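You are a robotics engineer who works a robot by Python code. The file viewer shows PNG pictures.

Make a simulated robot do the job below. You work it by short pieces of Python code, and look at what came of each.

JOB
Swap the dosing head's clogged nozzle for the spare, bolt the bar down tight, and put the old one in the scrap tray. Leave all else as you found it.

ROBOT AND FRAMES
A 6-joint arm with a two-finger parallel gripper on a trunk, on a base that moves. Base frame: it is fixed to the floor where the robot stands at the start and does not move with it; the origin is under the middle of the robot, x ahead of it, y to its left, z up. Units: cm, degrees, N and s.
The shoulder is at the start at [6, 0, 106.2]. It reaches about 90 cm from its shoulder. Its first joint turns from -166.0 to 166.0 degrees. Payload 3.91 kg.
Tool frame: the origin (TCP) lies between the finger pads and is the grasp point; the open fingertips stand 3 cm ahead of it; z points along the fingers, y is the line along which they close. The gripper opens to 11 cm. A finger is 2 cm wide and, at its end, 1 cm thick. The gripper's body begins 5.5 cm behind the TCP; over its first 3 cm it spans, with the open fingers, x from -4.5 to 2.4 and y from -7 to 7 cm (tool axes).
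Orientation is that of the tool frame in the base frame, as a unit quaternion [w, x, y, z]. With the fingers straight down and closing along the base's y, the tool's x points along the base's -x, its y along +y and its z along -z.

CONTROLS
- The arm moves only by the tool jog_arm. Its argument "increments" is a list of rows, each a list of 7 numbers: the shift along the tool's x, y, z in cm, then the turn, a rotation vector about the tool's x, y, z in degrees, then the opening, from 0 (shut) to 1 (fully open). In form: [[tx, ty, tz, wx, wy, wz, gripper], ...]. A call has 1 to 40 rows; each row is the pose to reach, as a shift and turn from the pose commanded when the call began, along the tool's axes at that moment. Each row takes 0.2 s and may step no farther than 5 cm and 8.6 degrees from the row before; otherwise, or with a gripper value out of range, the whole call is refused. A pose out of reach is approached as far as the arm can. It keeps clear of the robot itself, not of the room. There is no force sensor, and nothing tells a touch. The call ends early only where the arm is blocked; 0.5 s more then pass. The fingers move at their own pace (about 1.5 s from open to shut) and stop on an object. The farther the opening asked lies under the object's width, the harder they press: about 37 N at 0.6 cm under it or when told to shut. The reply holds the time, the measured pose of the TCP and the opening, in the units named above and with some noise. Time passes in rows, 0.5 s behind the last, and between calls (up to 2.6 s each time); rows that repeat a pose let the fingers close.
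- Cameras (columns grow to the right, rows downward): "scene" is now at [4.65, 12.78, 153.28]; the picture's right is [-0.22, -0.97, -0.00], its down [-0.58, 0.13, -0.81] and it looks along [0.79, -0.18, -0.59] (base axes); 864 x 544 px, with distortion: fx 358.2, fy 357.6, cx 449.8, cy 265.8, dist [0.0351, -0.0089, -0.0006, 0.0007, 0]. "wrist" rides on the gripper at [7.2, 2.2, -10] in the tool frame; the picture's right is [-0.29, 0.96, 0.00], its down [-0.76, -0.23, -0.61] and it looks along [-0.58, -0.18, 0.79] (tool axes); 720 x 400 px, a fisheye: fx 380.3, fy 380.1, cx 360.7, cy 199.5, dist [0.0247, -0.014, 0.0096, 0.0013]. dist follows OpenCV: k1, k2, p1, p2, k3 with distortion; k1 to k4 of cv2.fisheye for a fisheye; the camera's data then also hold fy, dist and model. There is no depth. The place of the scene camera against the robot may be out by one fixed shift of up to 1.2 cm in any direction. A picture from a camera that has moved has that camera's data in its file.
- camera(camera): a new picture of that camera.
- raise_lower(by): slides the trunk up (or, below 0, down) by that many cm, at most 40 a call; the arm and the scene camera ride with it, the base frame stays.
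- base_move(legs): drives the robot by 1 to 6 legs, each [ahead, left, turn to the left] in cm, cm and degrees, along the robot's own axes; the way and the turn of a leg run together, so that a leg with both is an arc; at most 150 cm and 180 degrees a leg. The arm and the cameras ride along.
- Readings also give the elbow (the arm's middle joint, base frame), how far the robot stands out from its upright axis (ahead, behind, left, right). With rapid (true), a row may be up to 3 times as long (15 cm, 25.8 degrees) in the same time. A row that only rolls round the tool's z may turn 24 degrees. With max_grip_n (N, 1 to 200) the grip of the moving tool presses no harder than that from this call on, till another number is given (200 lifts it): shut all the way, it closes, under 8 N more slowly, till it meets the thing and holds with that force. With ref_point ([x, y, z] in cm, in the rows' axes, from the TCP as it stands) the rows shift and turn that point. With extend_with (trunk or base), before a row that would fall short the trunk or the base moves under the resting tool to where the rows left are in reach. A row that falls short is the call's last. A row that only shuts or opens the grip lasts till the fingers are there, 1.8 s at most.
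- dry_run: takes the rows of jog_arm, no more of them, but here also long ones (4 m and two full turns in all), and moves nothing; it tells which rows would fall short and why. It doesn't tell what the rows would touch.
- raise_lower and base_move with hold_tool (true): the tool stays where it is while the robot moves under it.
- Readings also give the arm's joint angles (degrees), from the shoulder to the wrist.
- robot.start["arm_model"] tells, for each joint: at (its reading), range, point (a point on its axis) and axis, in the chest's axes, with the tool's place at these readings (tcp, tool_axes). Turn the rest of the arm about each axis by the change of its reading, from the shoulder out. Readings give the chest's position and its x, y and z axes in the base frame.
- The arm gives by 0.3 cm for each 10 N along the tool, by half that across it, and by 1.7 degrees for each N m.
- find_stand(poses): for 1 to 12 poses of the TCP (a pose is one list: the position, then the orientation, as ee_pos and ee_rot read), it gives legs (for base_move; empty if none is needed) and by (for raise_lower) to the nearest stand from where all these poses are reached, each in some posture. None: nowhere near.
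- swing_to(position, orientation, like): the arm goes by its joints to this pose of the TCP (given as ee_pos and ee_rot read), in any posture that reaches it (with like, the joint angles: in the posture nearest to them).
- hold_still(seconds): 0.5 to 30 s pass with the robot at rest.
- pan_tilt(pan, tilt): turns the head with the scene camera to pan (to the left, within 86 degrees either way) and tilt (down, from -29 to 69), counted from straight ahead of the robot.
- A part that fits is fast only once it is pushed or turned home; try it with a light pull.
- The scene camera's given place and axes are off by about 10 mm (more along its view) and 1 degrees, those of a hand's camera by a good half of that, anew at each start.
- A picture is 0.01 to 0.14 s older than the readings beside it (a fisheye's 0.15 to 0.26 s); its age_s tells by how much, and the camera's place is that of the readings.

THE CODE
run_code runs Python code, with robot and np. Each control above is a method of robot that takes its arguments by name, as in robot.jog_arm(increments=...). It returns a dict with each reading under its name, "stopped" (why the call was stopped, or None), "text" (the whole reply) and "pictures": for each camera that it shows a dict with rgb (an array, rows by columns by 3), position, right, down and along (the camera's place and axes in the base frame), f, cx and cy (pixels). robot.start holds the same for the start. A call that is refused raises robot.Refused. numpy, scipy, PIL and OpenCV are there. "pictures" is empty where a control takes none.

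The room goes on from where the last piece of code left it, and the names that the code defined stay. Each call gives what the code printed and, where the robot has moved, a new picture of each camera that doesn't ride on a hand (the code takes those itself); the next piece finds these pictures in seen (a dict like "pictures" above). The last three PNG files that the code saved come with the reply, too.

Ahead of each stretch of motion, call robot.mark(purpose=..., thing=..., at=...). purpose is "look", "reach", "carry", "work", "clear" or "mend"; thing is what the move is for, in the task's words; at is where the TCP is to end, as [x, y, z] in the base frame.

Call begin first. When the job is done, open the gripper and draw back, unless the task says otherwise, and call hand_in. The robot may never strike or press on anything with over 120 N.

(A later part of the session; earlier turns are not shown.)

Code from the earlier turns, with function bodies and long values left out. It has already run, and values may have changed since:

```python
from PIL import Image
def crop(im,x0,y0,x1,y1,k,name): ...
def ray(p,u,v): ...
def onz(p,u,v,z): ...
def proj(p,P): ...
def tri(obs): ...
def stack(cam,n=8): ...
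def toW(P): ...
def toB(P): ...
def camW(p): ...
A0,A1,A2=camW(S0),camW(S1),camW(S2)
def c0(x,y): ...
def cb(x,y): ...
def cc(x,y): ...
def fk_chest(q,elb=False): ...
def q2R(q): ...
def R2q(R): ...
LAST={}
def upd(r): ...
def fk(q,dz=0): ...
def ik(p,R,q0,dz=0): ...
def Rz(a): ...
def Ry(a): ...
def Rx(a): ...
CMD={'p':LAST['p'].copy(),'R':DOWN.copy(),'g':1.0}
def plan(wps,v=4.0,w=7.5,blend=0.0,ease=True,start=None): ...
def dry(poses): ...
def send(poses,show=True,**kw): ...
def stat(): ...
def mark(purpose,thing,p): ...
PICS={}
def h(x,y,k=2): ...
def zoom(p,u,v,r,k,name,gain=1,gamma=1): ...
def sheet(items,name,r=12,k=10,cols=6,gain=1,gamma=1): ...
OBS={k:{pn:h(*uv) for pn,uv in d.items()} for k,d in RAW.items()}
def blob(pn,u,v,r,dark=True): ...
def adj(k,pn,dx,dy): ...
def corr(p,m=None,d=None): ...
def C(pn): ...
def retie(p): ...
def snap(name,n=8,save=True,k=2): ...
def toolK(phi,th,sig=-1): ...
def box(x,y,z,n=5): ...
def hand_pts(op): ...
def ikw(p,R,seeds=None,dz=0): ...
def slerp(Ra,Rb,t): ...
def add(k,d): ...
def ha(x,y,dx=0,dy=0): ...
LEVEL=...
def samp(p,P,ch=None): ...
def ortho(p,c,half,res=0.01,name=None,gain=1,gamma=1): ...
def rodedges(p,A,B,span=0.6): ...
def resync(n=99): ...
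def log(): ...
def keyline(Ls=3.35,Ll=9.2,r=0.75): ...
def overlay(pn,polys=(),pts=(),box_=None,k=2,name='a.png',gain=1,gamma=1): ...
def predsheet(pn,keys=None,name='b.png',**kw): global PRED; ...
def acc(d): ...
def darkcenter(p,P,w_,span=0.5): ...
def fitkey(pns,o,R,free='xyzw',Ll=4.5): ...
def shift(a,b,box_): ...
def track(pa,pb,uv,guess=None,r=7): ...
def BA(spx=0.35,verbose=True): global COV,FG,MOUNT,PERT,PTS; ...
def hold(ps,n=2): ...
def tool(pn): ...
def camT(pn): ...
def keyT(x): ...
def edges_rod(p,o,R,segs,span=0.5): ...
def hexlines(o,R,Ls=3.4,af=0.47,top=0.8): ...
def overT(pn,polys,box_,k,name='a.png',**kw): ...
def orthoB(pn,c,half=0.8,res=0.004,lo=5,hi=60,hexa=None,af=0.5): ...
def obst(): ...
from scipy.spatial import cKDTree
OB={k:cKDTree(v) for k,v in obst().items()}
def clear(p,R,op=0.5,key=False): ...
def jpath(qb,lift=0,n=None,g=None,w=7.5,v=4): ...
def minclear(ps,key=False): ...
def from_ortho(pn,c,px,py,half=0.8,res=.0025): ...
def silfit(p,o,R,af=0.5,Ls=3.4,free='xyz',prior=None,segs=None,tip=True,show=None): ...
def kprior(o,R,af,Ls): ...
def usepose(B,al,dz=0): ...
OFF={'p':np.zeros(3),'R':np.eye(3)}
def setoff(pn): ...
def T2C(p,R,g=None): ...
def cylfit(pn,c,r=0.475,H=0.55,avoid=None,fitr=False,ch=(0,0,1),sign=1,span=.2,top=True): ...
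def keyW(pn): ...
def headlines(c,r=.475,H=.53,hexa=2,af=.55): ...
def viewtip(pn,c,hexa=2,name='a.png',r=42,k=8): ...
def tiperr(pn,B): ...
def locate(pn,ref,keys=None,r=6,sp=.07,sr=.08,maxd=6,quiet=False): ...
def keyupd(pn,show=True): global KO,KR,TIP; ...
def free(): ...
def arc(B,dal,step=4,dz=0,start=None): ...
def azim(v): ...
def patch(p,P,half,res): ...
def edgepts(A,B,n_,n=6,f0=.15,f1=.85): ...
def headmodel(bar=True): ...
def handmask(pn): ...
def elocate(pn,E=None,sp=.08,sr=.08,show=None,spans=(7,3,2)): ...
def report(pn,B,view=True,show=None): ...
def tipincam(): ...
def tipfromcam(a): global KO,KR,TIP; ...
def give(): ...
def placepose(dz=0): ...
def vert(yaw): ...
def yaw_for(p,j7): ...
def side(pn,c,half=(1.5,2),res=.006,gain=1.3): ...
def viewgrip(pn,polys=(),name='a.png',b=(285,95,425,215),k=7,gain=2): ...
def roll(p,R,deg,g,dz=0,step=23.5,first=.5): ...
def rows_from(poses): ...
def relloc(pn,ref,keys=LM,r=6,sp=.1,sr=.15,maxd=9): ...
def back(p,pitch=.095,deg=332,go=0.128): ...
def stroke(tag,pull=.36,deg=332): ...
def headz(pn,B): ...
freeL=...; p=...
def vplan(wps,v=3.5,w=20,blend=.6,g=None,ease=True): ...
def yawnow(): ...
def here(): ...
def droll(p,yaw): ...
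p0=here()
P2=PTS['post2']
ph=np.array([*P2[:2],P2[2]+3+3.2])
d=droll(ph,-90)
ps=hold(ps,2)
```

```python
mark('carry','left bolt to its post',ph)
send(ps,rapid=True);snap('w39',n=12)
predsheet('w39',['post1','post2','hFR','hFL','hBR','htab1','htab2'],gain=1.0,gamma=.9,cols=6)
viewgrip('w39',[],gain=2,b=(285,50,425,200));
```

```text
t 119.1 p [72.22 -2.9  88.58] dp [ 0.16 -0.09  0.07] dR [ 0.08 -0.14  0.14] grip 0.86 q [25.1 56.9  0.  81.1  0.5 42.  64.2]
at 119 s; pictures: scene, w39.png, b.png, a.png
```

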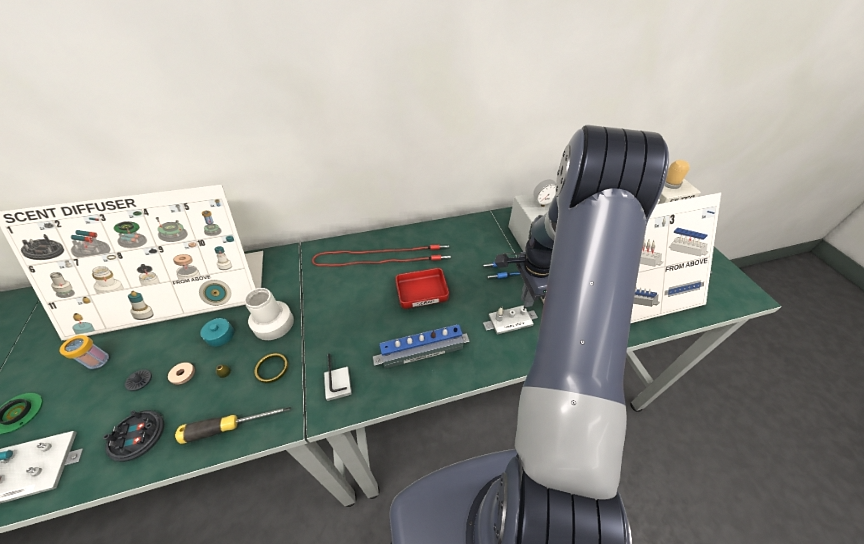

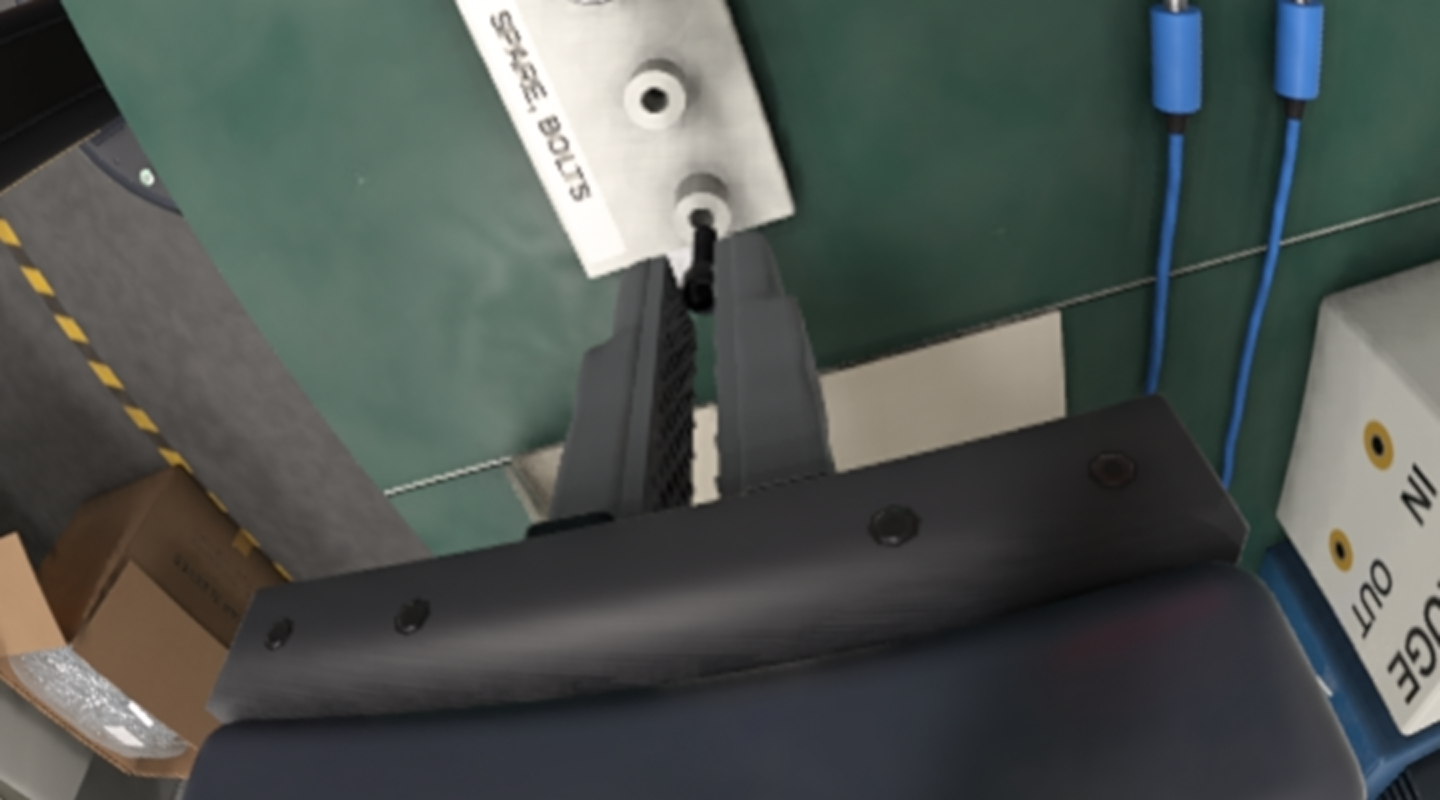

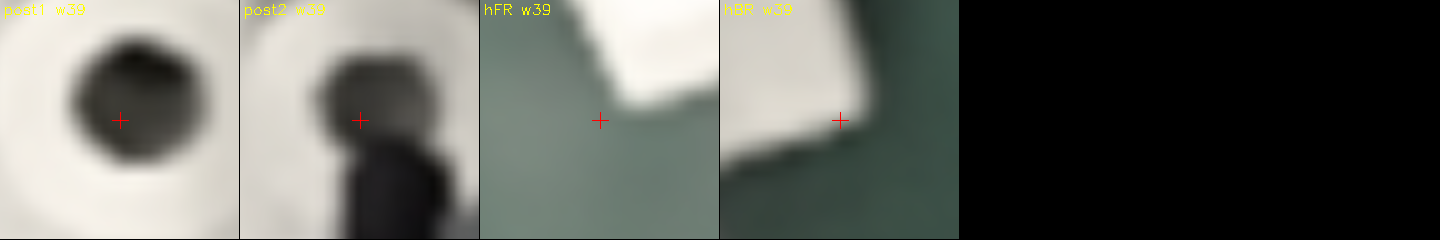

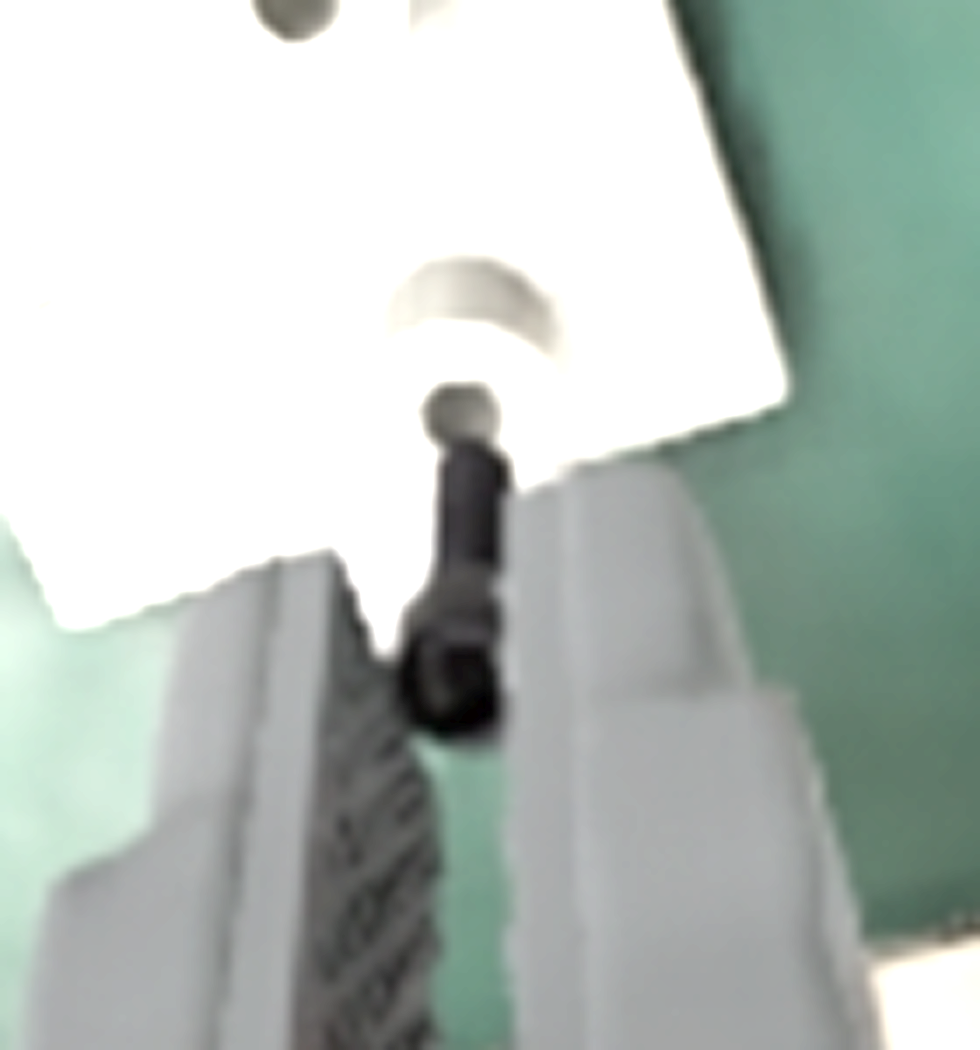

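```python
acc({'post1':(18,-19),'post2':(16,-16),'hFR':(30,-8),'hBR':(32,2)})
OBS['post1']['w39']=blob('w39',*OBS['post1']['w39'],9)
BA(verbose=False);print({k:PTS[k].round(3) for k in('post1','post2','boltL','boltR','hFL')})
def ring(c,r,ax=None,n=25):
    a=np.linspace(0,2*np.pi,n);return np.array(c)+r*np.stack([np.cos(a),np.sin(a),0*a],1)
def boltlines(top,L,r=.24,tilt=0):
    d=np.array([np.sin(np.radians(tilt)),0,np.cos(np.radians(tilt))]);top=np.array(top)
    return [ring(top,.475),ring(top+d*.55,.475),ring(top+d*(.55+L),r)]
cT=camT('w39')
for zt in(2.45,2.55,2.65): print(zt,onz(cT,285+(467+.5)/7-.5,50+(675+.5)/7-.5,zt).round(3))
for L in(2,2.2,2.4,2.6): print(L,onz(cT,285+(476+.5)/7-.5,50+(472+.5)/7-.5,2.55+.55+L).round(3))
tp,tR=tool('w39')
Image.fromarray(np.hstack([overlay('w39',[],(),(325,90,380,165),13,None,2.5,.7),overlay('w39',[P@tR.T+tp for P in boltlines([0,0,2.55],2.3)]+[ring(PTS['post2'],.3)],(),(325,90,380,165),13,None,1.2,.7)])).save('a.png')
```

```text
mount [ 0.127  0.315 -1.025 -0.602  0.77   0.379] sd [0.025 0.04  0.041 0.074 0.08  0.062]
fing [0.98 2.95 0.08] 1.0
w1 rms 0.23 worst hFR 0.45 [-0.001  0.059  0.027 -0.205 -0.05  -0.019]
w11 rms 0.22 worst barFL 0.63 [ 0.031 -0.085  0.001 -0.071 -0.018 -0.009]
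w2 rms 0.27 worst hFL 0.67 [ 0.01   0.013 -0.073 -0.009 -0.031  0.006]
w24 rms 0.21 worst post2 0.39 [ 0.123  0.036 -0.051 -0.036 -0.014 -0.066]
w3 rms 0.22 worst hBR 0.55 [ 0.021  0.148 -0.29   0.134  0.104 -0.126]
w33 rms 0.22 worst barBL 0.74 [-0.048 -0.071  0.069 -0.01  -0.014  0.253]
w39 rms 0.25 worst hBR 0.56 [-0.083 -0.022  0.013  0.012  0.029  0.016]
w4 rms 0.33 worst barFR 1.56 [ 0.091  0.018 -0.047 -0.171 -0.194 -0.11 ]
w5 rms 0.19 worst tabL1 0.52 [ 0.115 -0.039 -0.003 -0.024 -0.061 -0.092]
w6 rms 0.25 worst n1 0.57 [ 0.023 -0.177 -0.11  -0.343  0.228 -0.168]
w7b rms 0.31 worst barBL 0.76 [-0.024  0.053  0.071  0.005  0.02  -0.08 ]
w8 rms 0.27 worst tabL2 0.55 [-0.056  0.011  0.046  0.009  0.01  -0.024]
w9 rms 0.12 worst tabL1 0.2 [ 0.043  0.047 -0.037  0.008  0.007  0.024]
{'post1': array([71.965,  0.406, 82.338]), 'post2': array([72.09 , -2.811, 82.335]), 'boltL': array([67.904, 32.987, 85.631]), 'boltR': array([68.526, 16.639, 85.634]), 'hFL': array([67.939,  5.683, 80.063])}
2.45 [0.14  0.021 2.45 ]
2.55 [0.085 0.003 2.55 ]
2.65 [ 0.03  -0.015  2.65 ]
2 [0.164 0.074 5.1  ]
2.2 [0.073 0.044 5.3  ]
2.4 [-0.019  0.015  5.5  ]
2.6 [-0.11  -0.014  5.7  ]
at 119 s; pictures: a.png
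```

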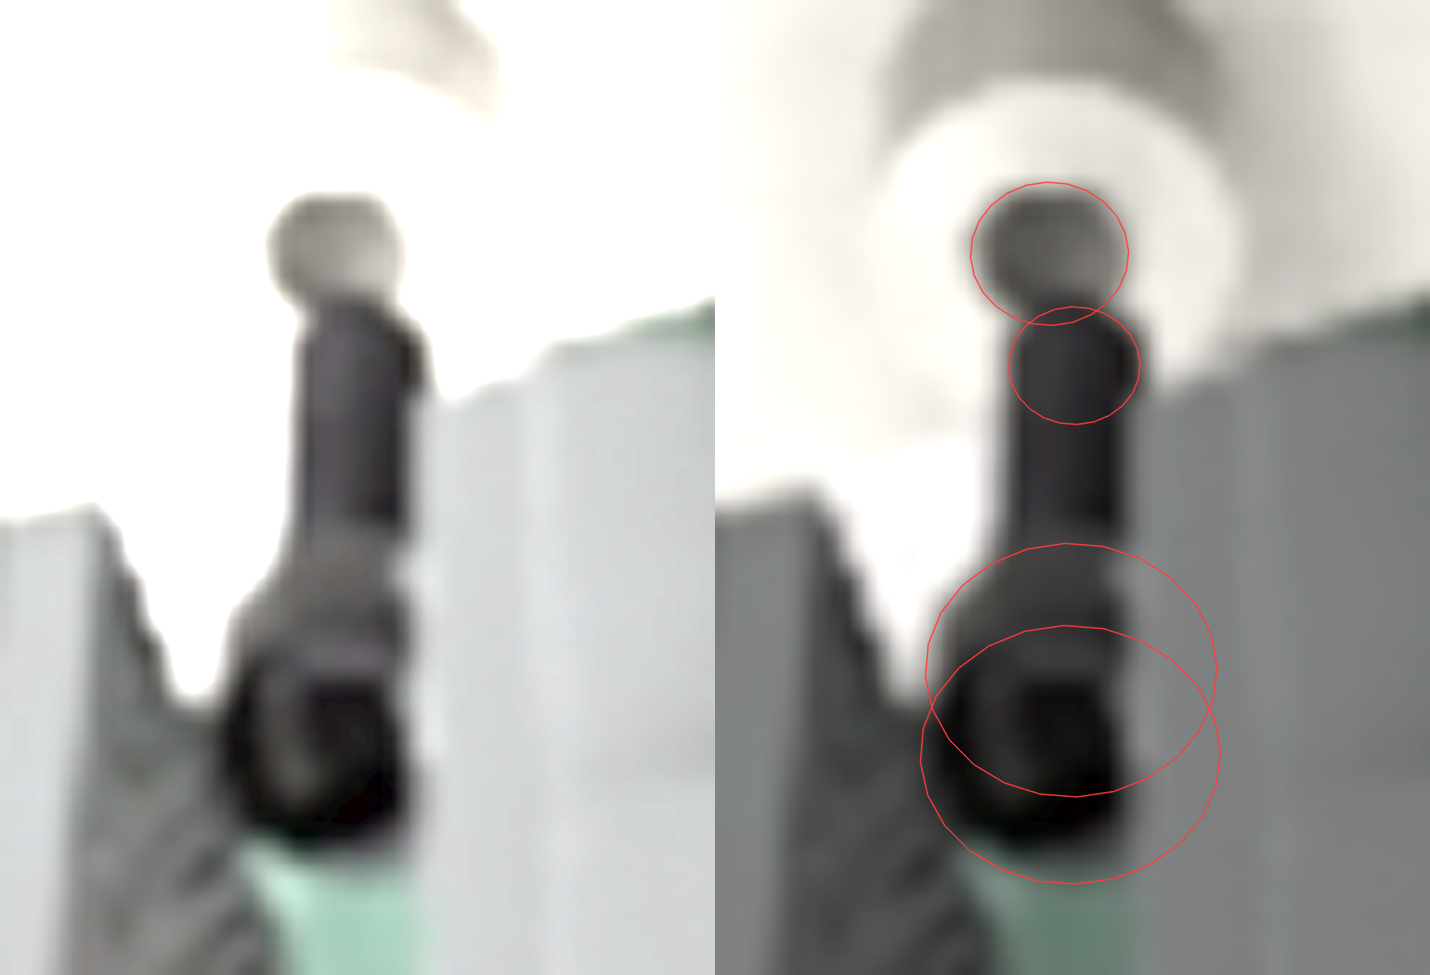

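```python
BT=np.array([0.05,0.03,5.35]);P2=PTS['post2'].copy();P1=PTS['post1'].copy()
def parterr(pn,T,target):
    tp,tR=tool(pn);e=tp+tR@T-target;print(pn,'tip-target',e.round(3),'true-cmd',(tp-PICS[pn]['cp']).round(3));return e
e=parterr('w39',BT,P2)
p1=CMD['p']-e+[0,0,.15]
send(hold(plan([(p1+[0,0,.3],None,0),(p1,None,0)],v=.5,blend=.3),2));snap('w40',n=12,save=False);print(relloc('w40','w39',['post1','hFR','hBR']+[onz(C('w39'),*h(*uv),z) for uv,z in(((500,25),81),((545,120),81),((580,185),81),((388,494),80.06),((1060,312),80.1))]))
e=parterr('w40',BT,P2)
def viewbolt(pn,tg,r=.3,name='a.png',b=(325,85,380,165)):
    tp,tR=tool(pn)
    Image.fromarray(np.hstack([overlay(pn,[],(),b,12,None,1.1,.7),overlay(pn,[ring(BT,.24)@tR.T+tp,ring(tg,r)],(),b,12,None,1.1,.7)])).save(name)
viewbolt('w40',P2)
```

```text
w39 tip-target [ 0.101 -0.041  0.909] true-cmd [ 0.075 -0.107  0.081]
t 120.4 p [71.89 -2.69 87.96] dp [-0.06  0.08  0.21] dR [-0.03 -0.1   0.14] grip 0.86 q [25.2 57.5  0.  81.4  0.5 41.  64.1]
(8, 0.07538992529035227)
w40 tip-target [-0.119  0.078  0.295] true-cmd [-0.048 -0.022  0.226]
at 120 s; pictures: scene, a.png
```

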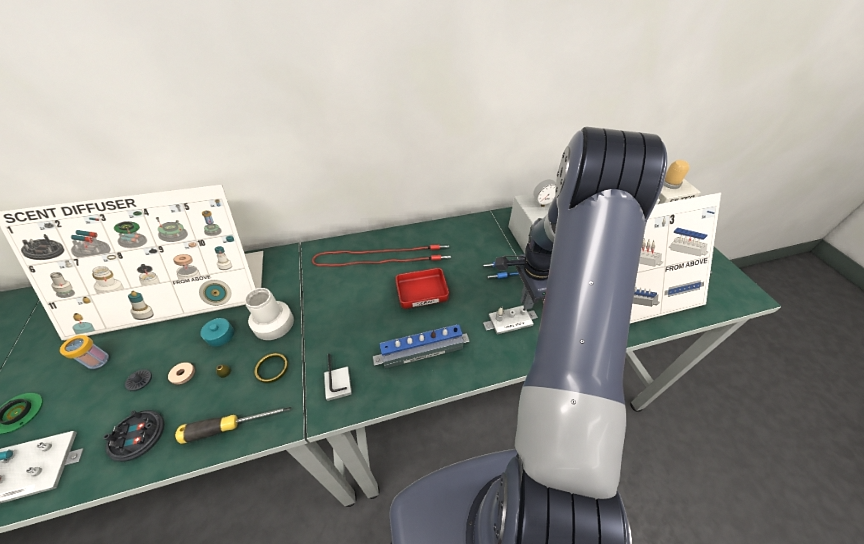

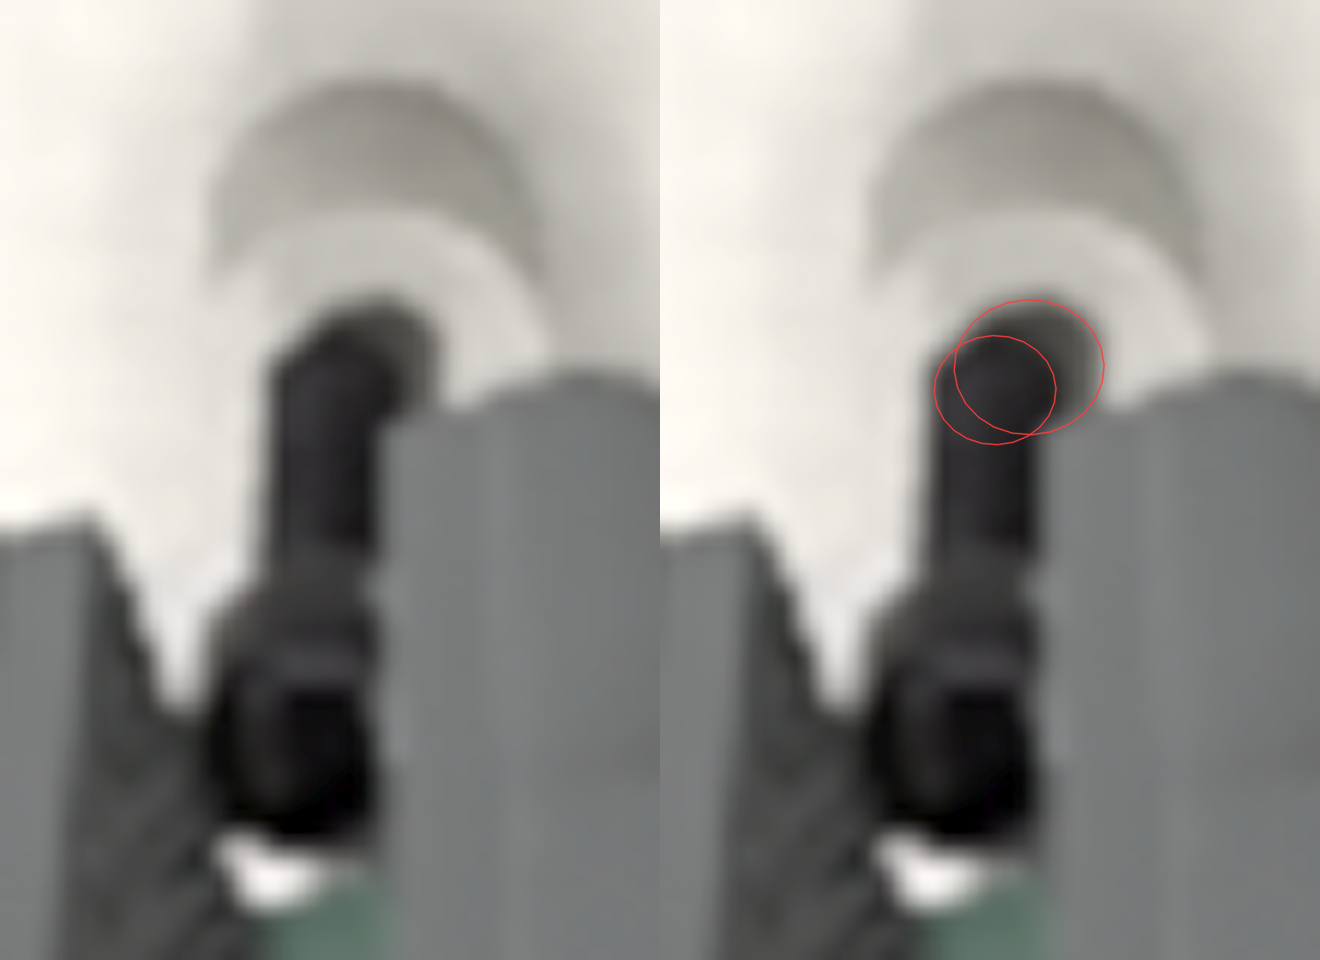

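```python
HK=['post1','hFR','hBR']+[onz(C('w39'),*h(*uv),z) for uv,z in(((500,25),81),((545,120),81),((580,185),81),((388,494),80.06),((1060,312),80.1))]
p1=CMD['p']+[0.10,-0.03,0];R=CMD['R']
send(hold([(p1+[0,0,.04],R,0),(p1,R,0),(p1-[0,0,.12],R,0),(p1-[0,0,.26],R,0),(p1-[0,0,.4],R,0)],2));snap('w41',n=12,save=False);print(relloc('w41','w39',HK))
e=parterr('w41',BT,P2);viewbolt('w41',P2)
```

```text
t 121.9 p [71.93 -2.9  87.33] dp [-0.13 -0.09 -0.02] dR [ 0.12 -0.03  0.14] grip 0.86 q [25.2 58.3  0.  81.   0.5 40.6 64. ]
(7, 0.12121390688386668)
w41 tip-target [-0.008  0.026 -0.26 ] true-cmd [-0.016 -0.053  0.071]
at 122 s; pictures: scene, a.png
```

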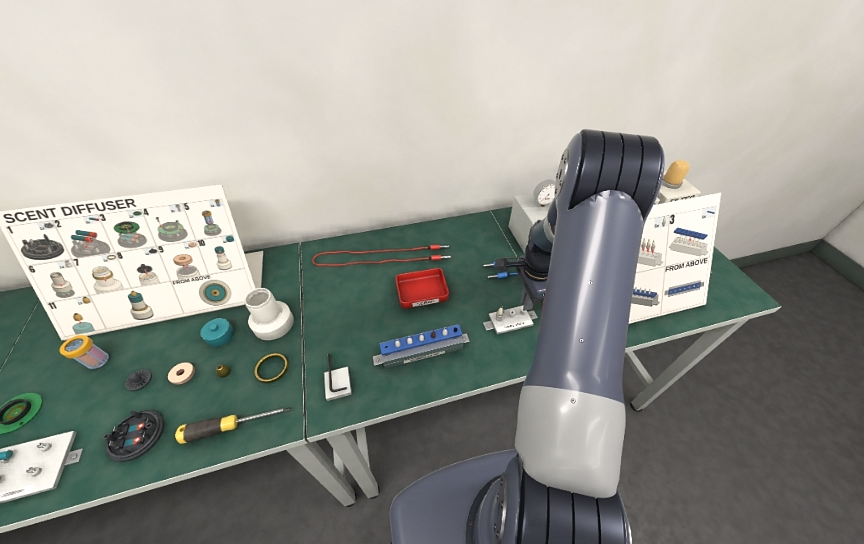

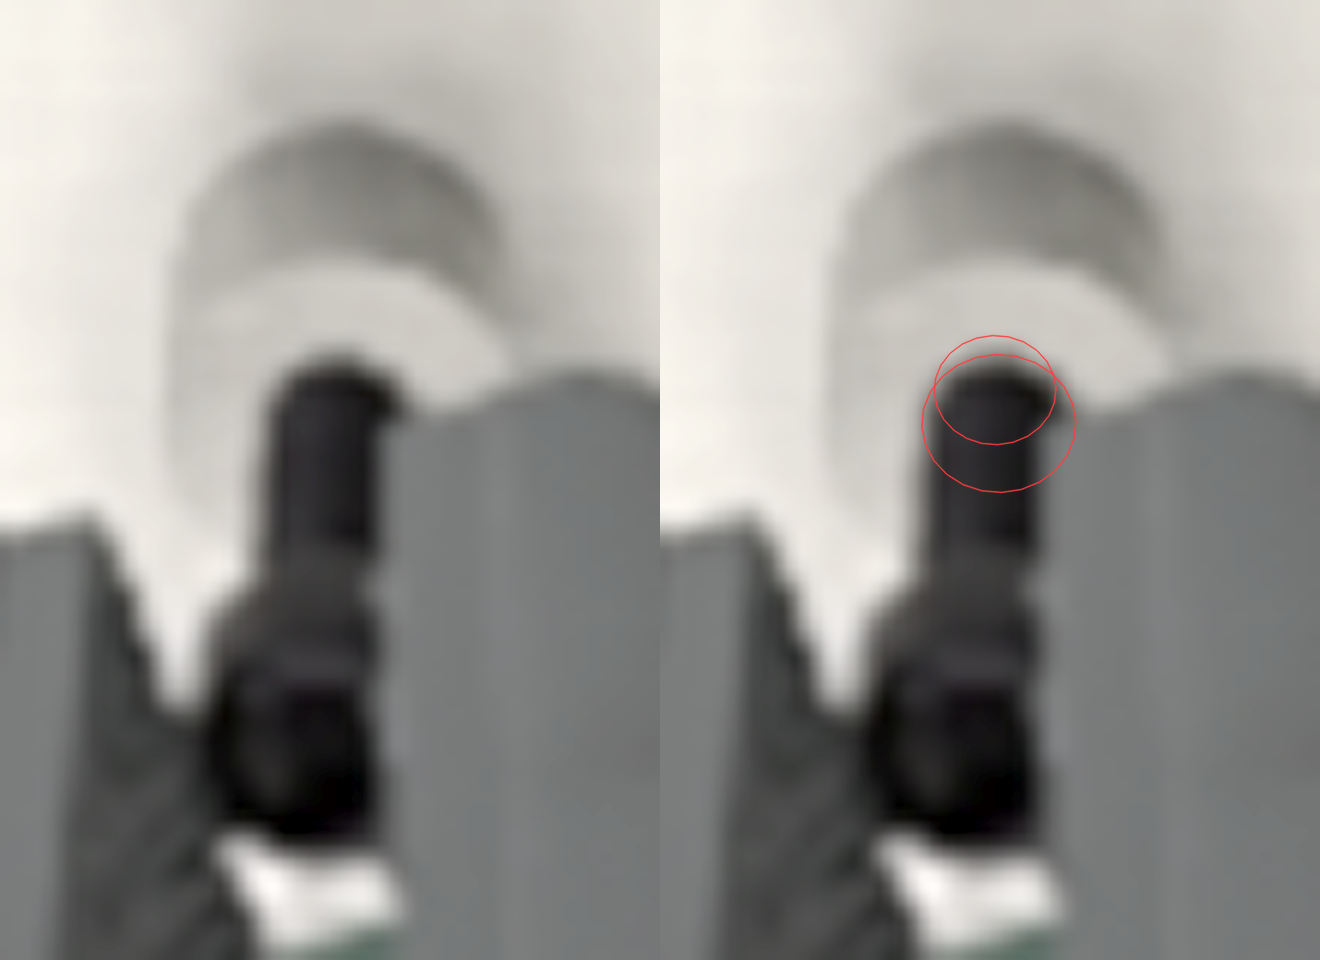

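```python
p1=CMD['p']-[0,0,.8]
send(hold(plan([(p1,None,0)],v=.3),1));snap('w42',n=12,save=False);print(relloc('w42','w39',HK))
e=parterr('w42',BT,P2);viewbolt('w42',P2)
```

```text
t 123.3 p [71.95 -2.79 86.64] dp [-0.1   0.02  0.09] dR [-0.03 -0.1   0.14] grip 0.86 q [25.2 59.3  0.  80.8  0.5 39.7 64.1]
(6, 0.07256685089947013)
w42 tip-target [ 0.027  0.053 -1.017] true-cmd [ 0.019 -0.021  0.114]
at 123 s; pictures: scene, a.png
```

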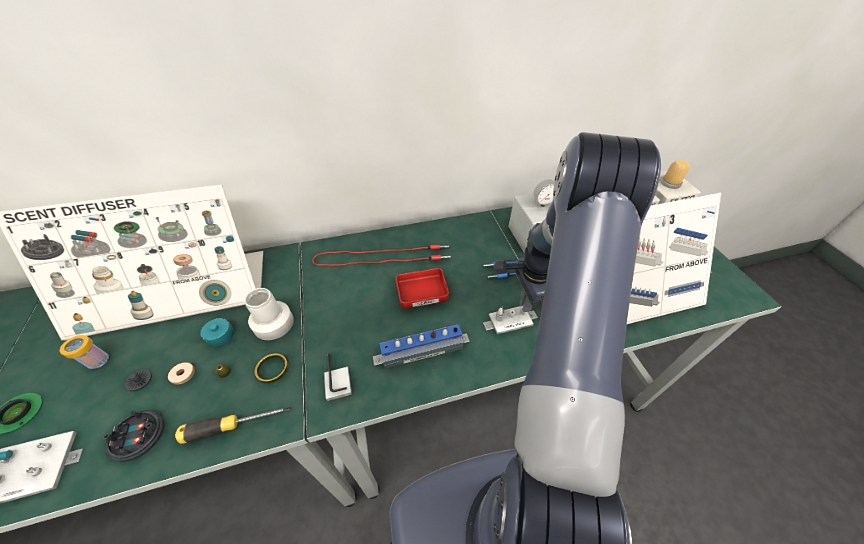

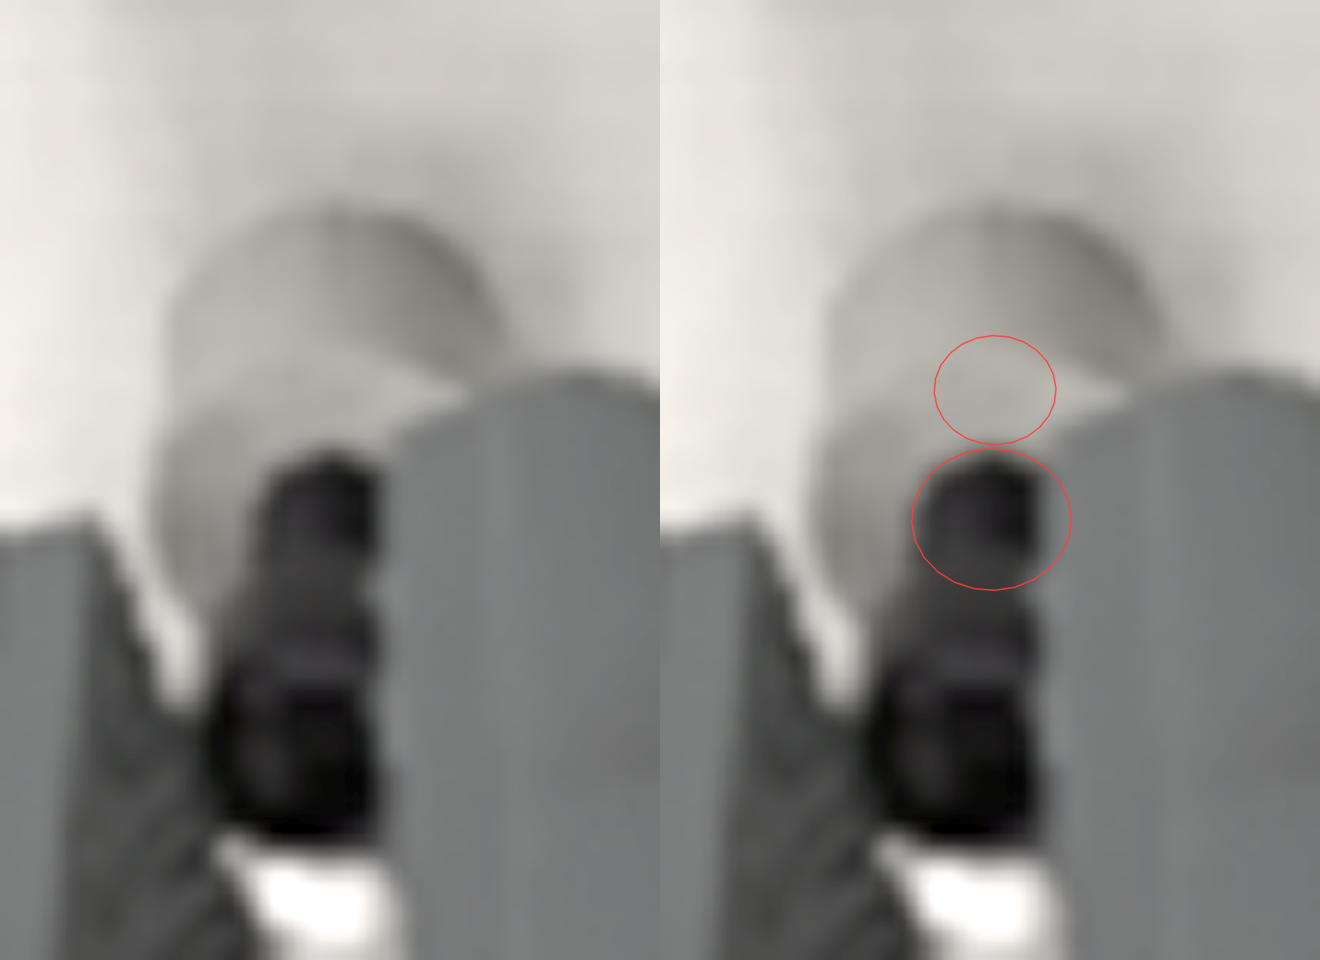

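```python
p0=here();mark('clear','left bolt in its post',p0+[0,0,5])
send([(CMD['p'],CMD['R'],0.14),(CMD['p'],CMD['R'],0.14)],show=False);snap('w43',n=8,save=False);relloc('w43','w39',HK)
for z in(83.3,83.6,83.9): print(z,proj(C('w43'),[*P2[:2],z]).round(1))
overlay('w43',[ring(P2,.3)],(),(315,85,390,165),12,'b.png',1.6,.7)
cR=PTS['boltR'].copy();cL=PTS['boltL'].copy()
yR,q=yaw_for([*cR[:2],88.3],166);ph=np.array([*cR[:2],90.0]);d=droll(ph,yR);print(yR,d)
ps=hold(vplan([(p0+[0,0,1.5],0,.14,1),(p0+[0,.5,5.6],0,.135,2.5),([69,14,92.4],d*.9,.135),(ph+[0,0,1],d,.135),(ph,d,.135,1.5)],w=12),2)
print(len(ps),minclear(ps))
mark('reach','right bolt',ph)
send(ps,rapid=True);snap('w44',n=12)
predsheet('w44',['barBR','barFR','baseBR','baseFR','n2','n3','n5','htab1','htab2','hFL','hFR','hBR','post1'],gain=1.2,gamma=.8,cols=6,name='c.png')
```

```text
83.3 [[352.7 139.8]]
83.6 [[352.7 143.2]]
83.9 [[352.7 146.8]]
-168.23857844374967 -78.23911827986355
15 {'fing': ('noz', 0.8), 'body': ('card', 2.7), 'back': ('card', 2.7), 'cam': ('spare', 8.7)}
t 127.4 p [68.53 16.61 89.92] dp [ 0.01 -0.05 -0.1 ] dR [-0.26  0.14  0.18] grip 1.52 q [  1.8  47.9   0.   99.1  -0.3  33.  166.3]
at 127 s; pictures: scene, b.png, w44.png, c.png
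```

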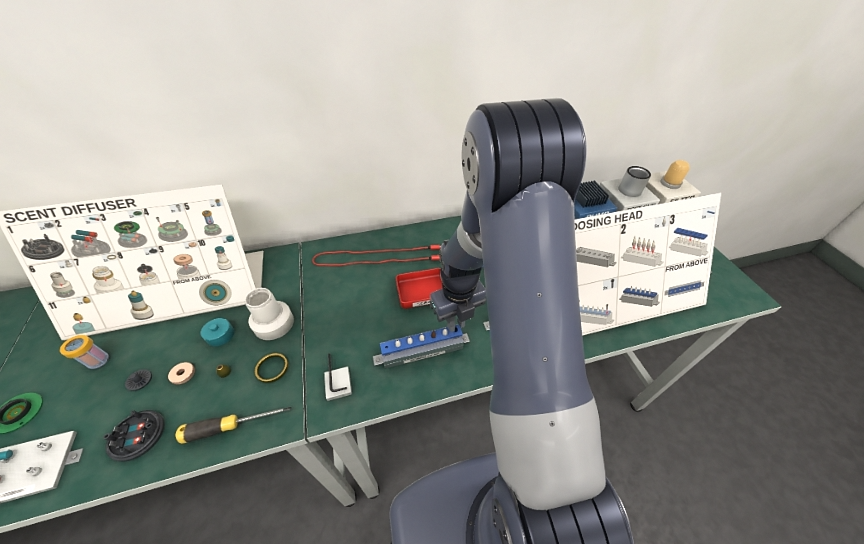

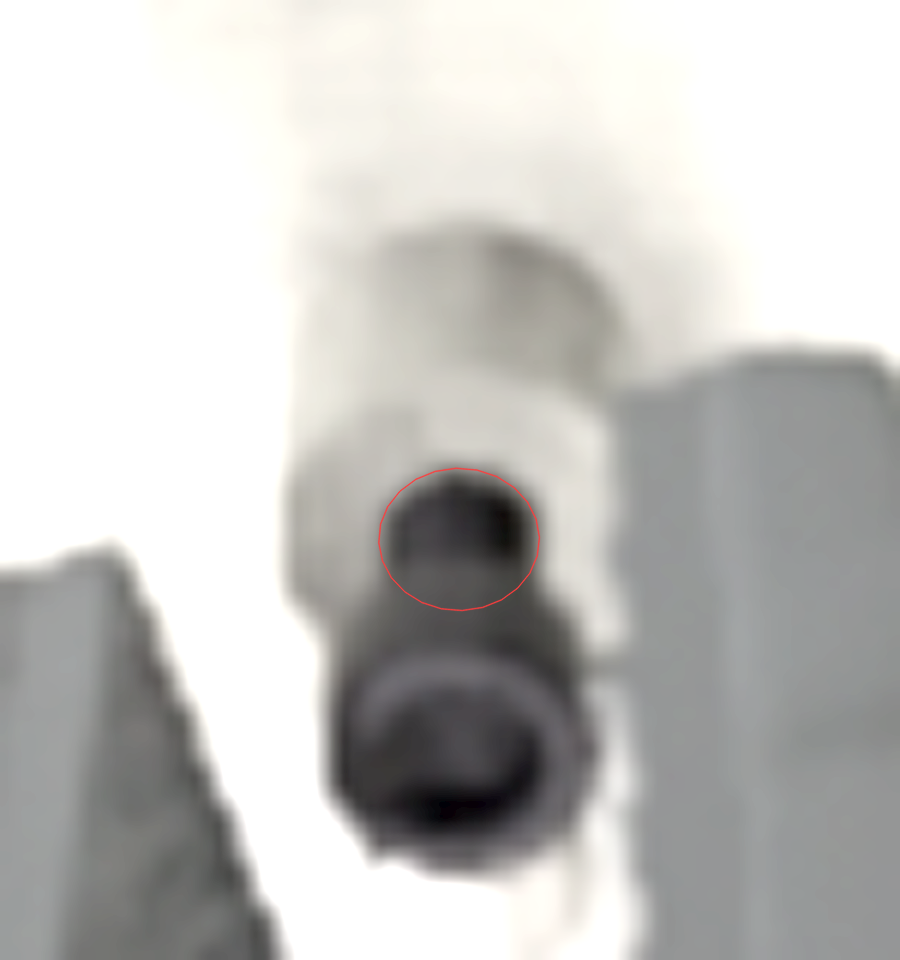

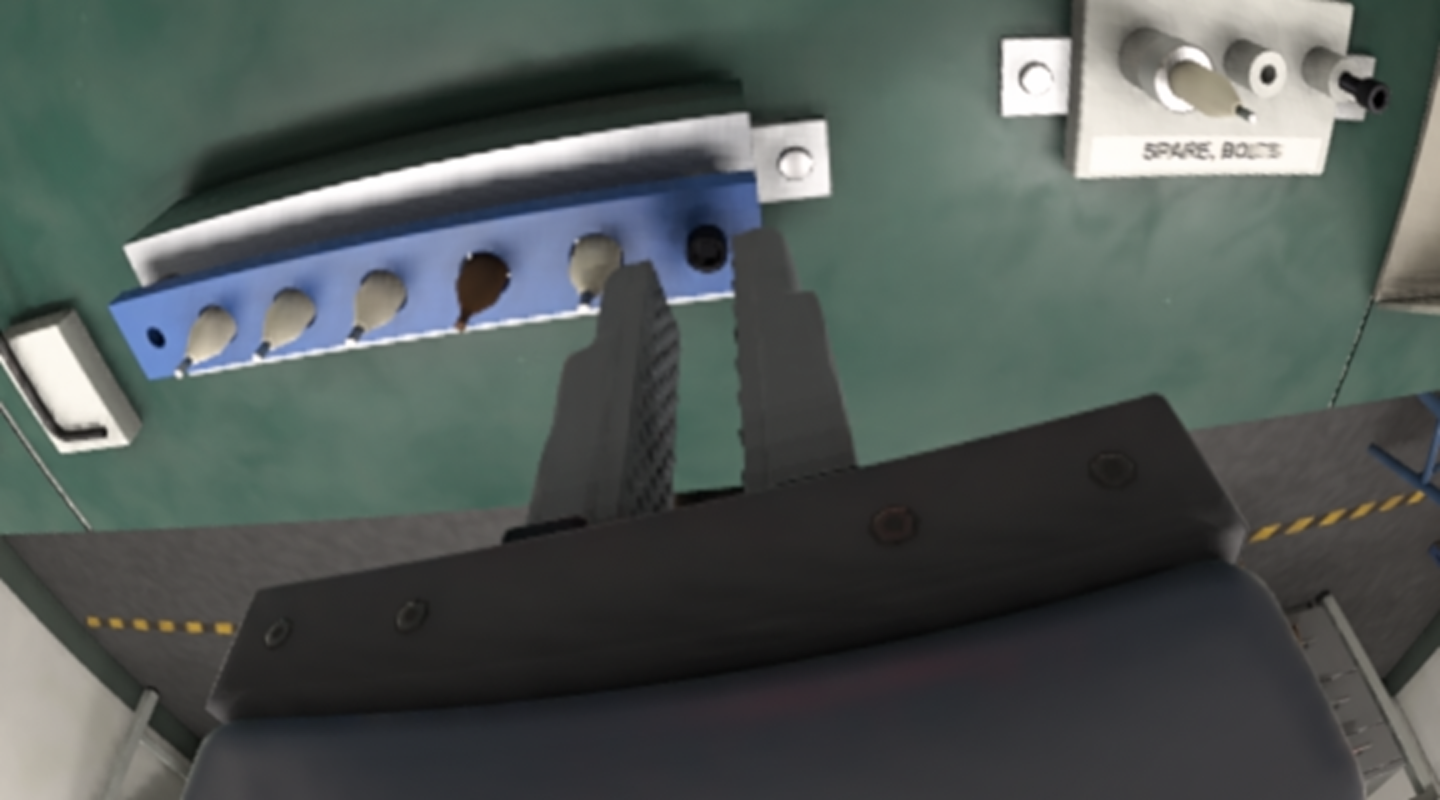

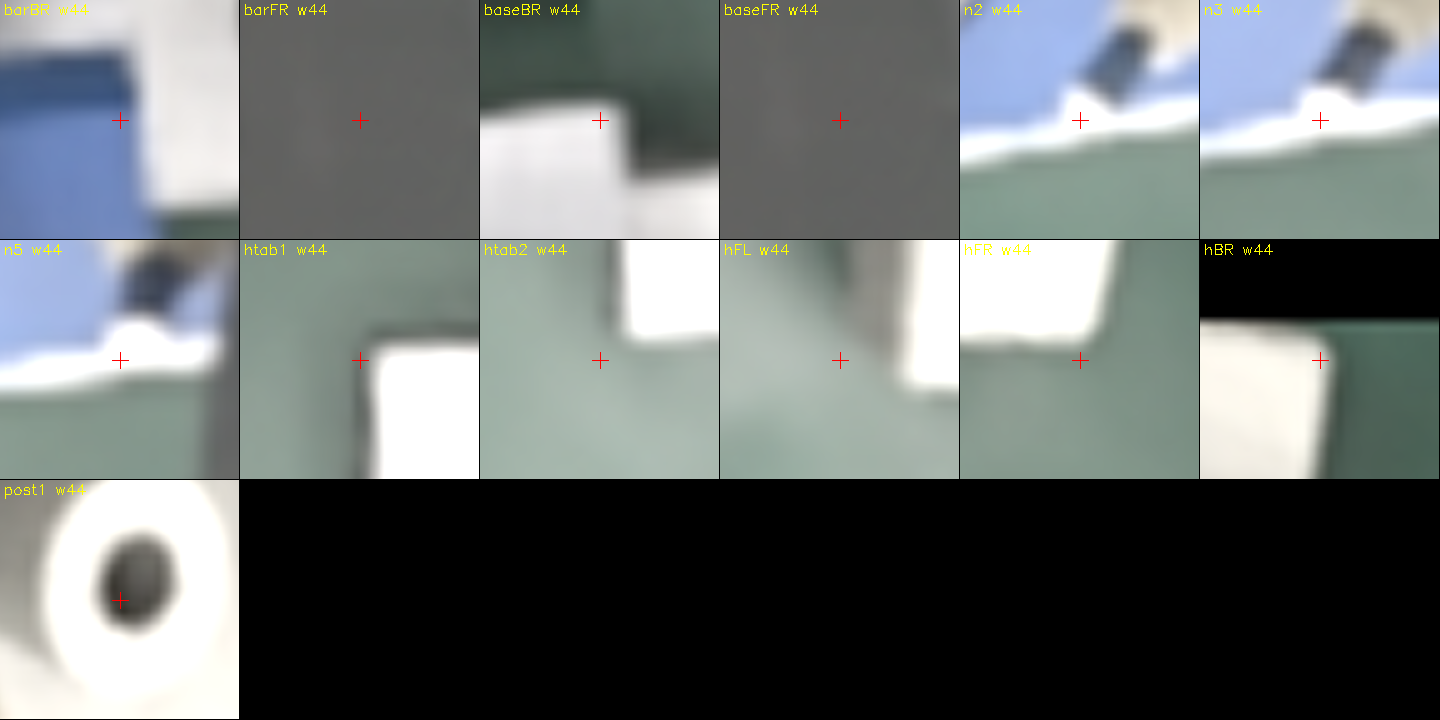

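```python
acc({'barBR':(18,-17),'baseBR':(22,-19),'n2':(6,-12),'n3':(10,-13),'n5':(16,-16),'htab1':(10,-17),'htab2':(24,-18),'hFR':(16,-17),'hBR':(16,-26),'post1':(17,-18)})
OBS['barFL']['w44']=h(149,380);OBS['baseBL']['w44']=h(123,245)
OBS['boltR']['w44']=tuple(proj(C('w44'),cylfit('w44',cR,H=.55))[0])
BA(verbose=False);cR=PTS['boltR'].copy();cL=PTS['boltL'].copy();P1=PTS['post1'].copy();P2=PTS['post2'].copy();ZB=np.mean([PTS[k][2] for k in LEVEL[0]])
relloc('w43','w39',HK)
print('parked head',tri([(C('w43'),315+(462+.5)/12-.5,85+(765+.5)/12-.5),(C('w44'),*h(1379,97))]),P2,'true-cmd',(tool('w44')[0]-CMD['p']).round(3),cR)
```

```text
w44 cyl [68.613 16.556 85.634] r 0.459 n 38 rms 0.016
mount [ 0.131  0.322 -1.014 -0.602  0.749  0.402] sd [0.023 0.039 0.041 0.068 0.072 0.058]
fing [0.97 2.93 0.08] 1.0
w1 rms 0.23 worst post2 0.44 [-0.005  0.052  0.055 -0.217 -0.075  0.041]
w11 rms 0.23 worst barFL 0.69 [ 0.05  -0.093  0.001 -0.069 -0.017 -0.004]
w2 rms 0.28 worst hFL 0.65 [ 0.01  -0.004 -0.073 -0.02  -0.033  0.033]
w24 rms 0.21 worst baseFR 0.35 [ 0.14   0.033 -0.049 -0.032 -0.014 -0.055]
w3 rms 0.22 worst hBR 0.52 [ 0.02   0.136 -0.286  0.083  0.097 -0.095]
w33 rms 0.23 worst barBL 0.72 [-0.024 -0.077  0.075 -0.011 -0.02   0.295]
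w39 rms 0.25 worst hBR 0.55 [-0.051 -0.043  0.034  0.007  0.02   0.026]
w4 rms 0.33 worst barFR 1.56 [ 0.085  0.004 -0.036 -0.168 -0.192 -0.075]
w44 rms 0.2 worst htab2 0.53 [-0.062  0.067 -0.017  0.004  0.004 -0.092]
w5 rms 0.2 worst tabL1 0.54 [ 0.106 -0.047  0.006 -0.026 -0.07  -0.063]
w6 rms 0.25 worst n1 0.58 [ 0.018 -0.183 -0.11  -0.339  0.233 -0.144]
w7b rms 0.31 worst barBL 0.76 [-0.027  0.05   0.065  0.001  0.023 -0.067]
w8 rms 0.27 worst tabL2 0.54 [-0.058  0.007  0.04   0.006  0.012 -0.019]
w9 rms 0.12 worst tabL2 0.21 [ 0.039  0.046 -0.042  0.008  0.007  0.025]
parked head (array([72.07870219, -3.01003396, 83.75356451]), [np.float64(0.0011142955573336792), np.float64(0.0011142955573199495)]) [72.11170548 -2.86005754 82.31044491] true-cmd [-0.053  0.012 -0.117] [68.53922765 16.62030651 85.624826  ]
at 127 s; pictures: none, as the robot has not moved
```

```python
OFF['p']=np.array([0.05,0.0,0.08])
pg=np.array([*cR[:2],ZB+3.13]);pc=pg+OFF['p'];Rc=CMD['R']
mark('reach','right bolt',pg)
send(plan([(pc,Rc,0.135)],v=0.8)+[(pc,Rc,0.135)],show=True)
mark('work','right bolt, unscrew by hand',pg+[0,0,.5])
p,rise=stroke('R1',pull=.1);freeR=False
for i in(2,3,4):
    back(p);p,rise=stroke(f'R{i}',pull=.12 if i<4 else .36)
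back(p);p,rise=stroke('R5');freeR=rise>.17
snap('w45',n=8,save=False);viewgrip('w45',[],gain=2.5);print(freeR)
```

```text
t 128.7 p [68.55 16.62 88.23] dp [-0.04 -0.   -0.08] dR [-0.26  0.14  0.18] grip 1.52 q [  1.9  50.4   0.   98.4  -0.3  31.1 166.2]
R1 t 132.9 grip 0.81 start z 88.31 rise 0.17 xy [ 0.04 -0.14] roll give 0.02
R2 t 141.3 grip 0.73 start z 88.4 rise 0.14 xy [-0.04  0.09] roll give 0.17
R3 t 149.3 grip 0.87 start z 88.5 rise 0.03 xy [-0.02  0.01] roll give 0.27
R4 t 157.5 grip 0.74 start z 88.59 rise 0.09 xy [-0.02  0.09] roll give 0.27
R5 t 165.9 grip 0.83 start z 88.69 rise 0.37 xy [-0.1   0.11] roll give 0.01
True
at 166 s; pictures: scene, a.png
```

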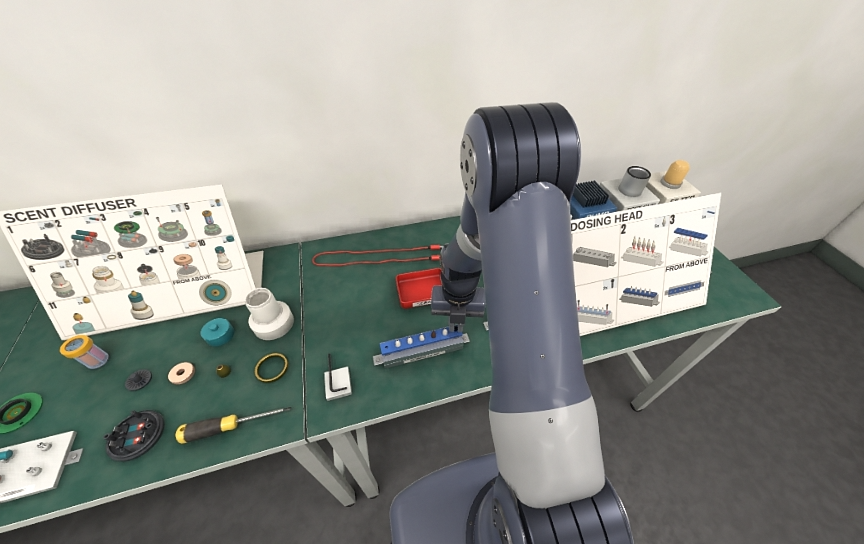

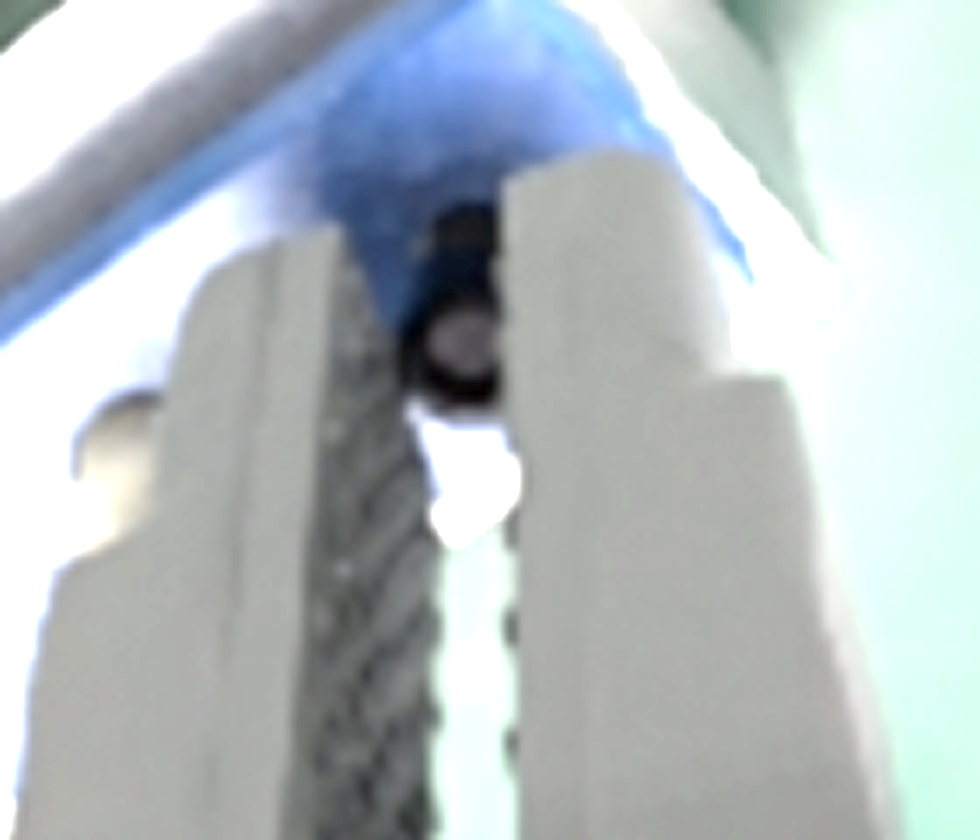

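```python
p0=here();ph=np.array([*P1[:2],P1[2]+3+3.0]);d=droll(ph,125);print(d)
OB['parked']=cKDTree(np.array([[72.08,-3.0,z] for z in(82.5,83,83.7)]))
ps=vplan([(p0+[0,0,1.5],0,0,.7),(p0+[0,0,3.6],0,0,1.6),([71,6,93.3],d*.8,0),([71.8,1.2,92.8],d,0),(ph,d,0,1.6)],w=8)
ps=hold(ps,3);print(len(ps),minclear(ps))
mark('carry','right bolt to its post',ph)
send(ps);snap('w46',n=12)
predsheet('w46',['post1','hFR','hFL','hBR','htab1','htab2','baseBR','barBR','barFR'],gain=1.0,gamma=.9,cols=6)
tp,tR=tool('w46')
Image.fromarray(np.hstack([overlay('w46',[],(),(325,85,380,165),12,None,2.5,.7),overlay('w46',[P@tR.T+tp for P in boltlines([0.2,0,2.55],2.3)]+[ring(P1,.3)],(),(325,85,380,165),12,None,1.2,.7)])).save('a.png')
```

```text
-38.76087298649818
17 {'fing': ('bar', 1.2), 'body': ('card', 4.4), 'back': ('card', 3.1), 'cam': ('card', 2.4)}
t 169.4 p [72.05  0.47 88.3 ] dp [ 0.01  0.1  -0.1 ] dR [ 0.05 -0.16  0.13] grip 0.83 q [  21.7   55.8    0.    84.2    0.5   39.9 -147.4]
at 169 s; pictures: scene, w46.png, b.png, a.png
```

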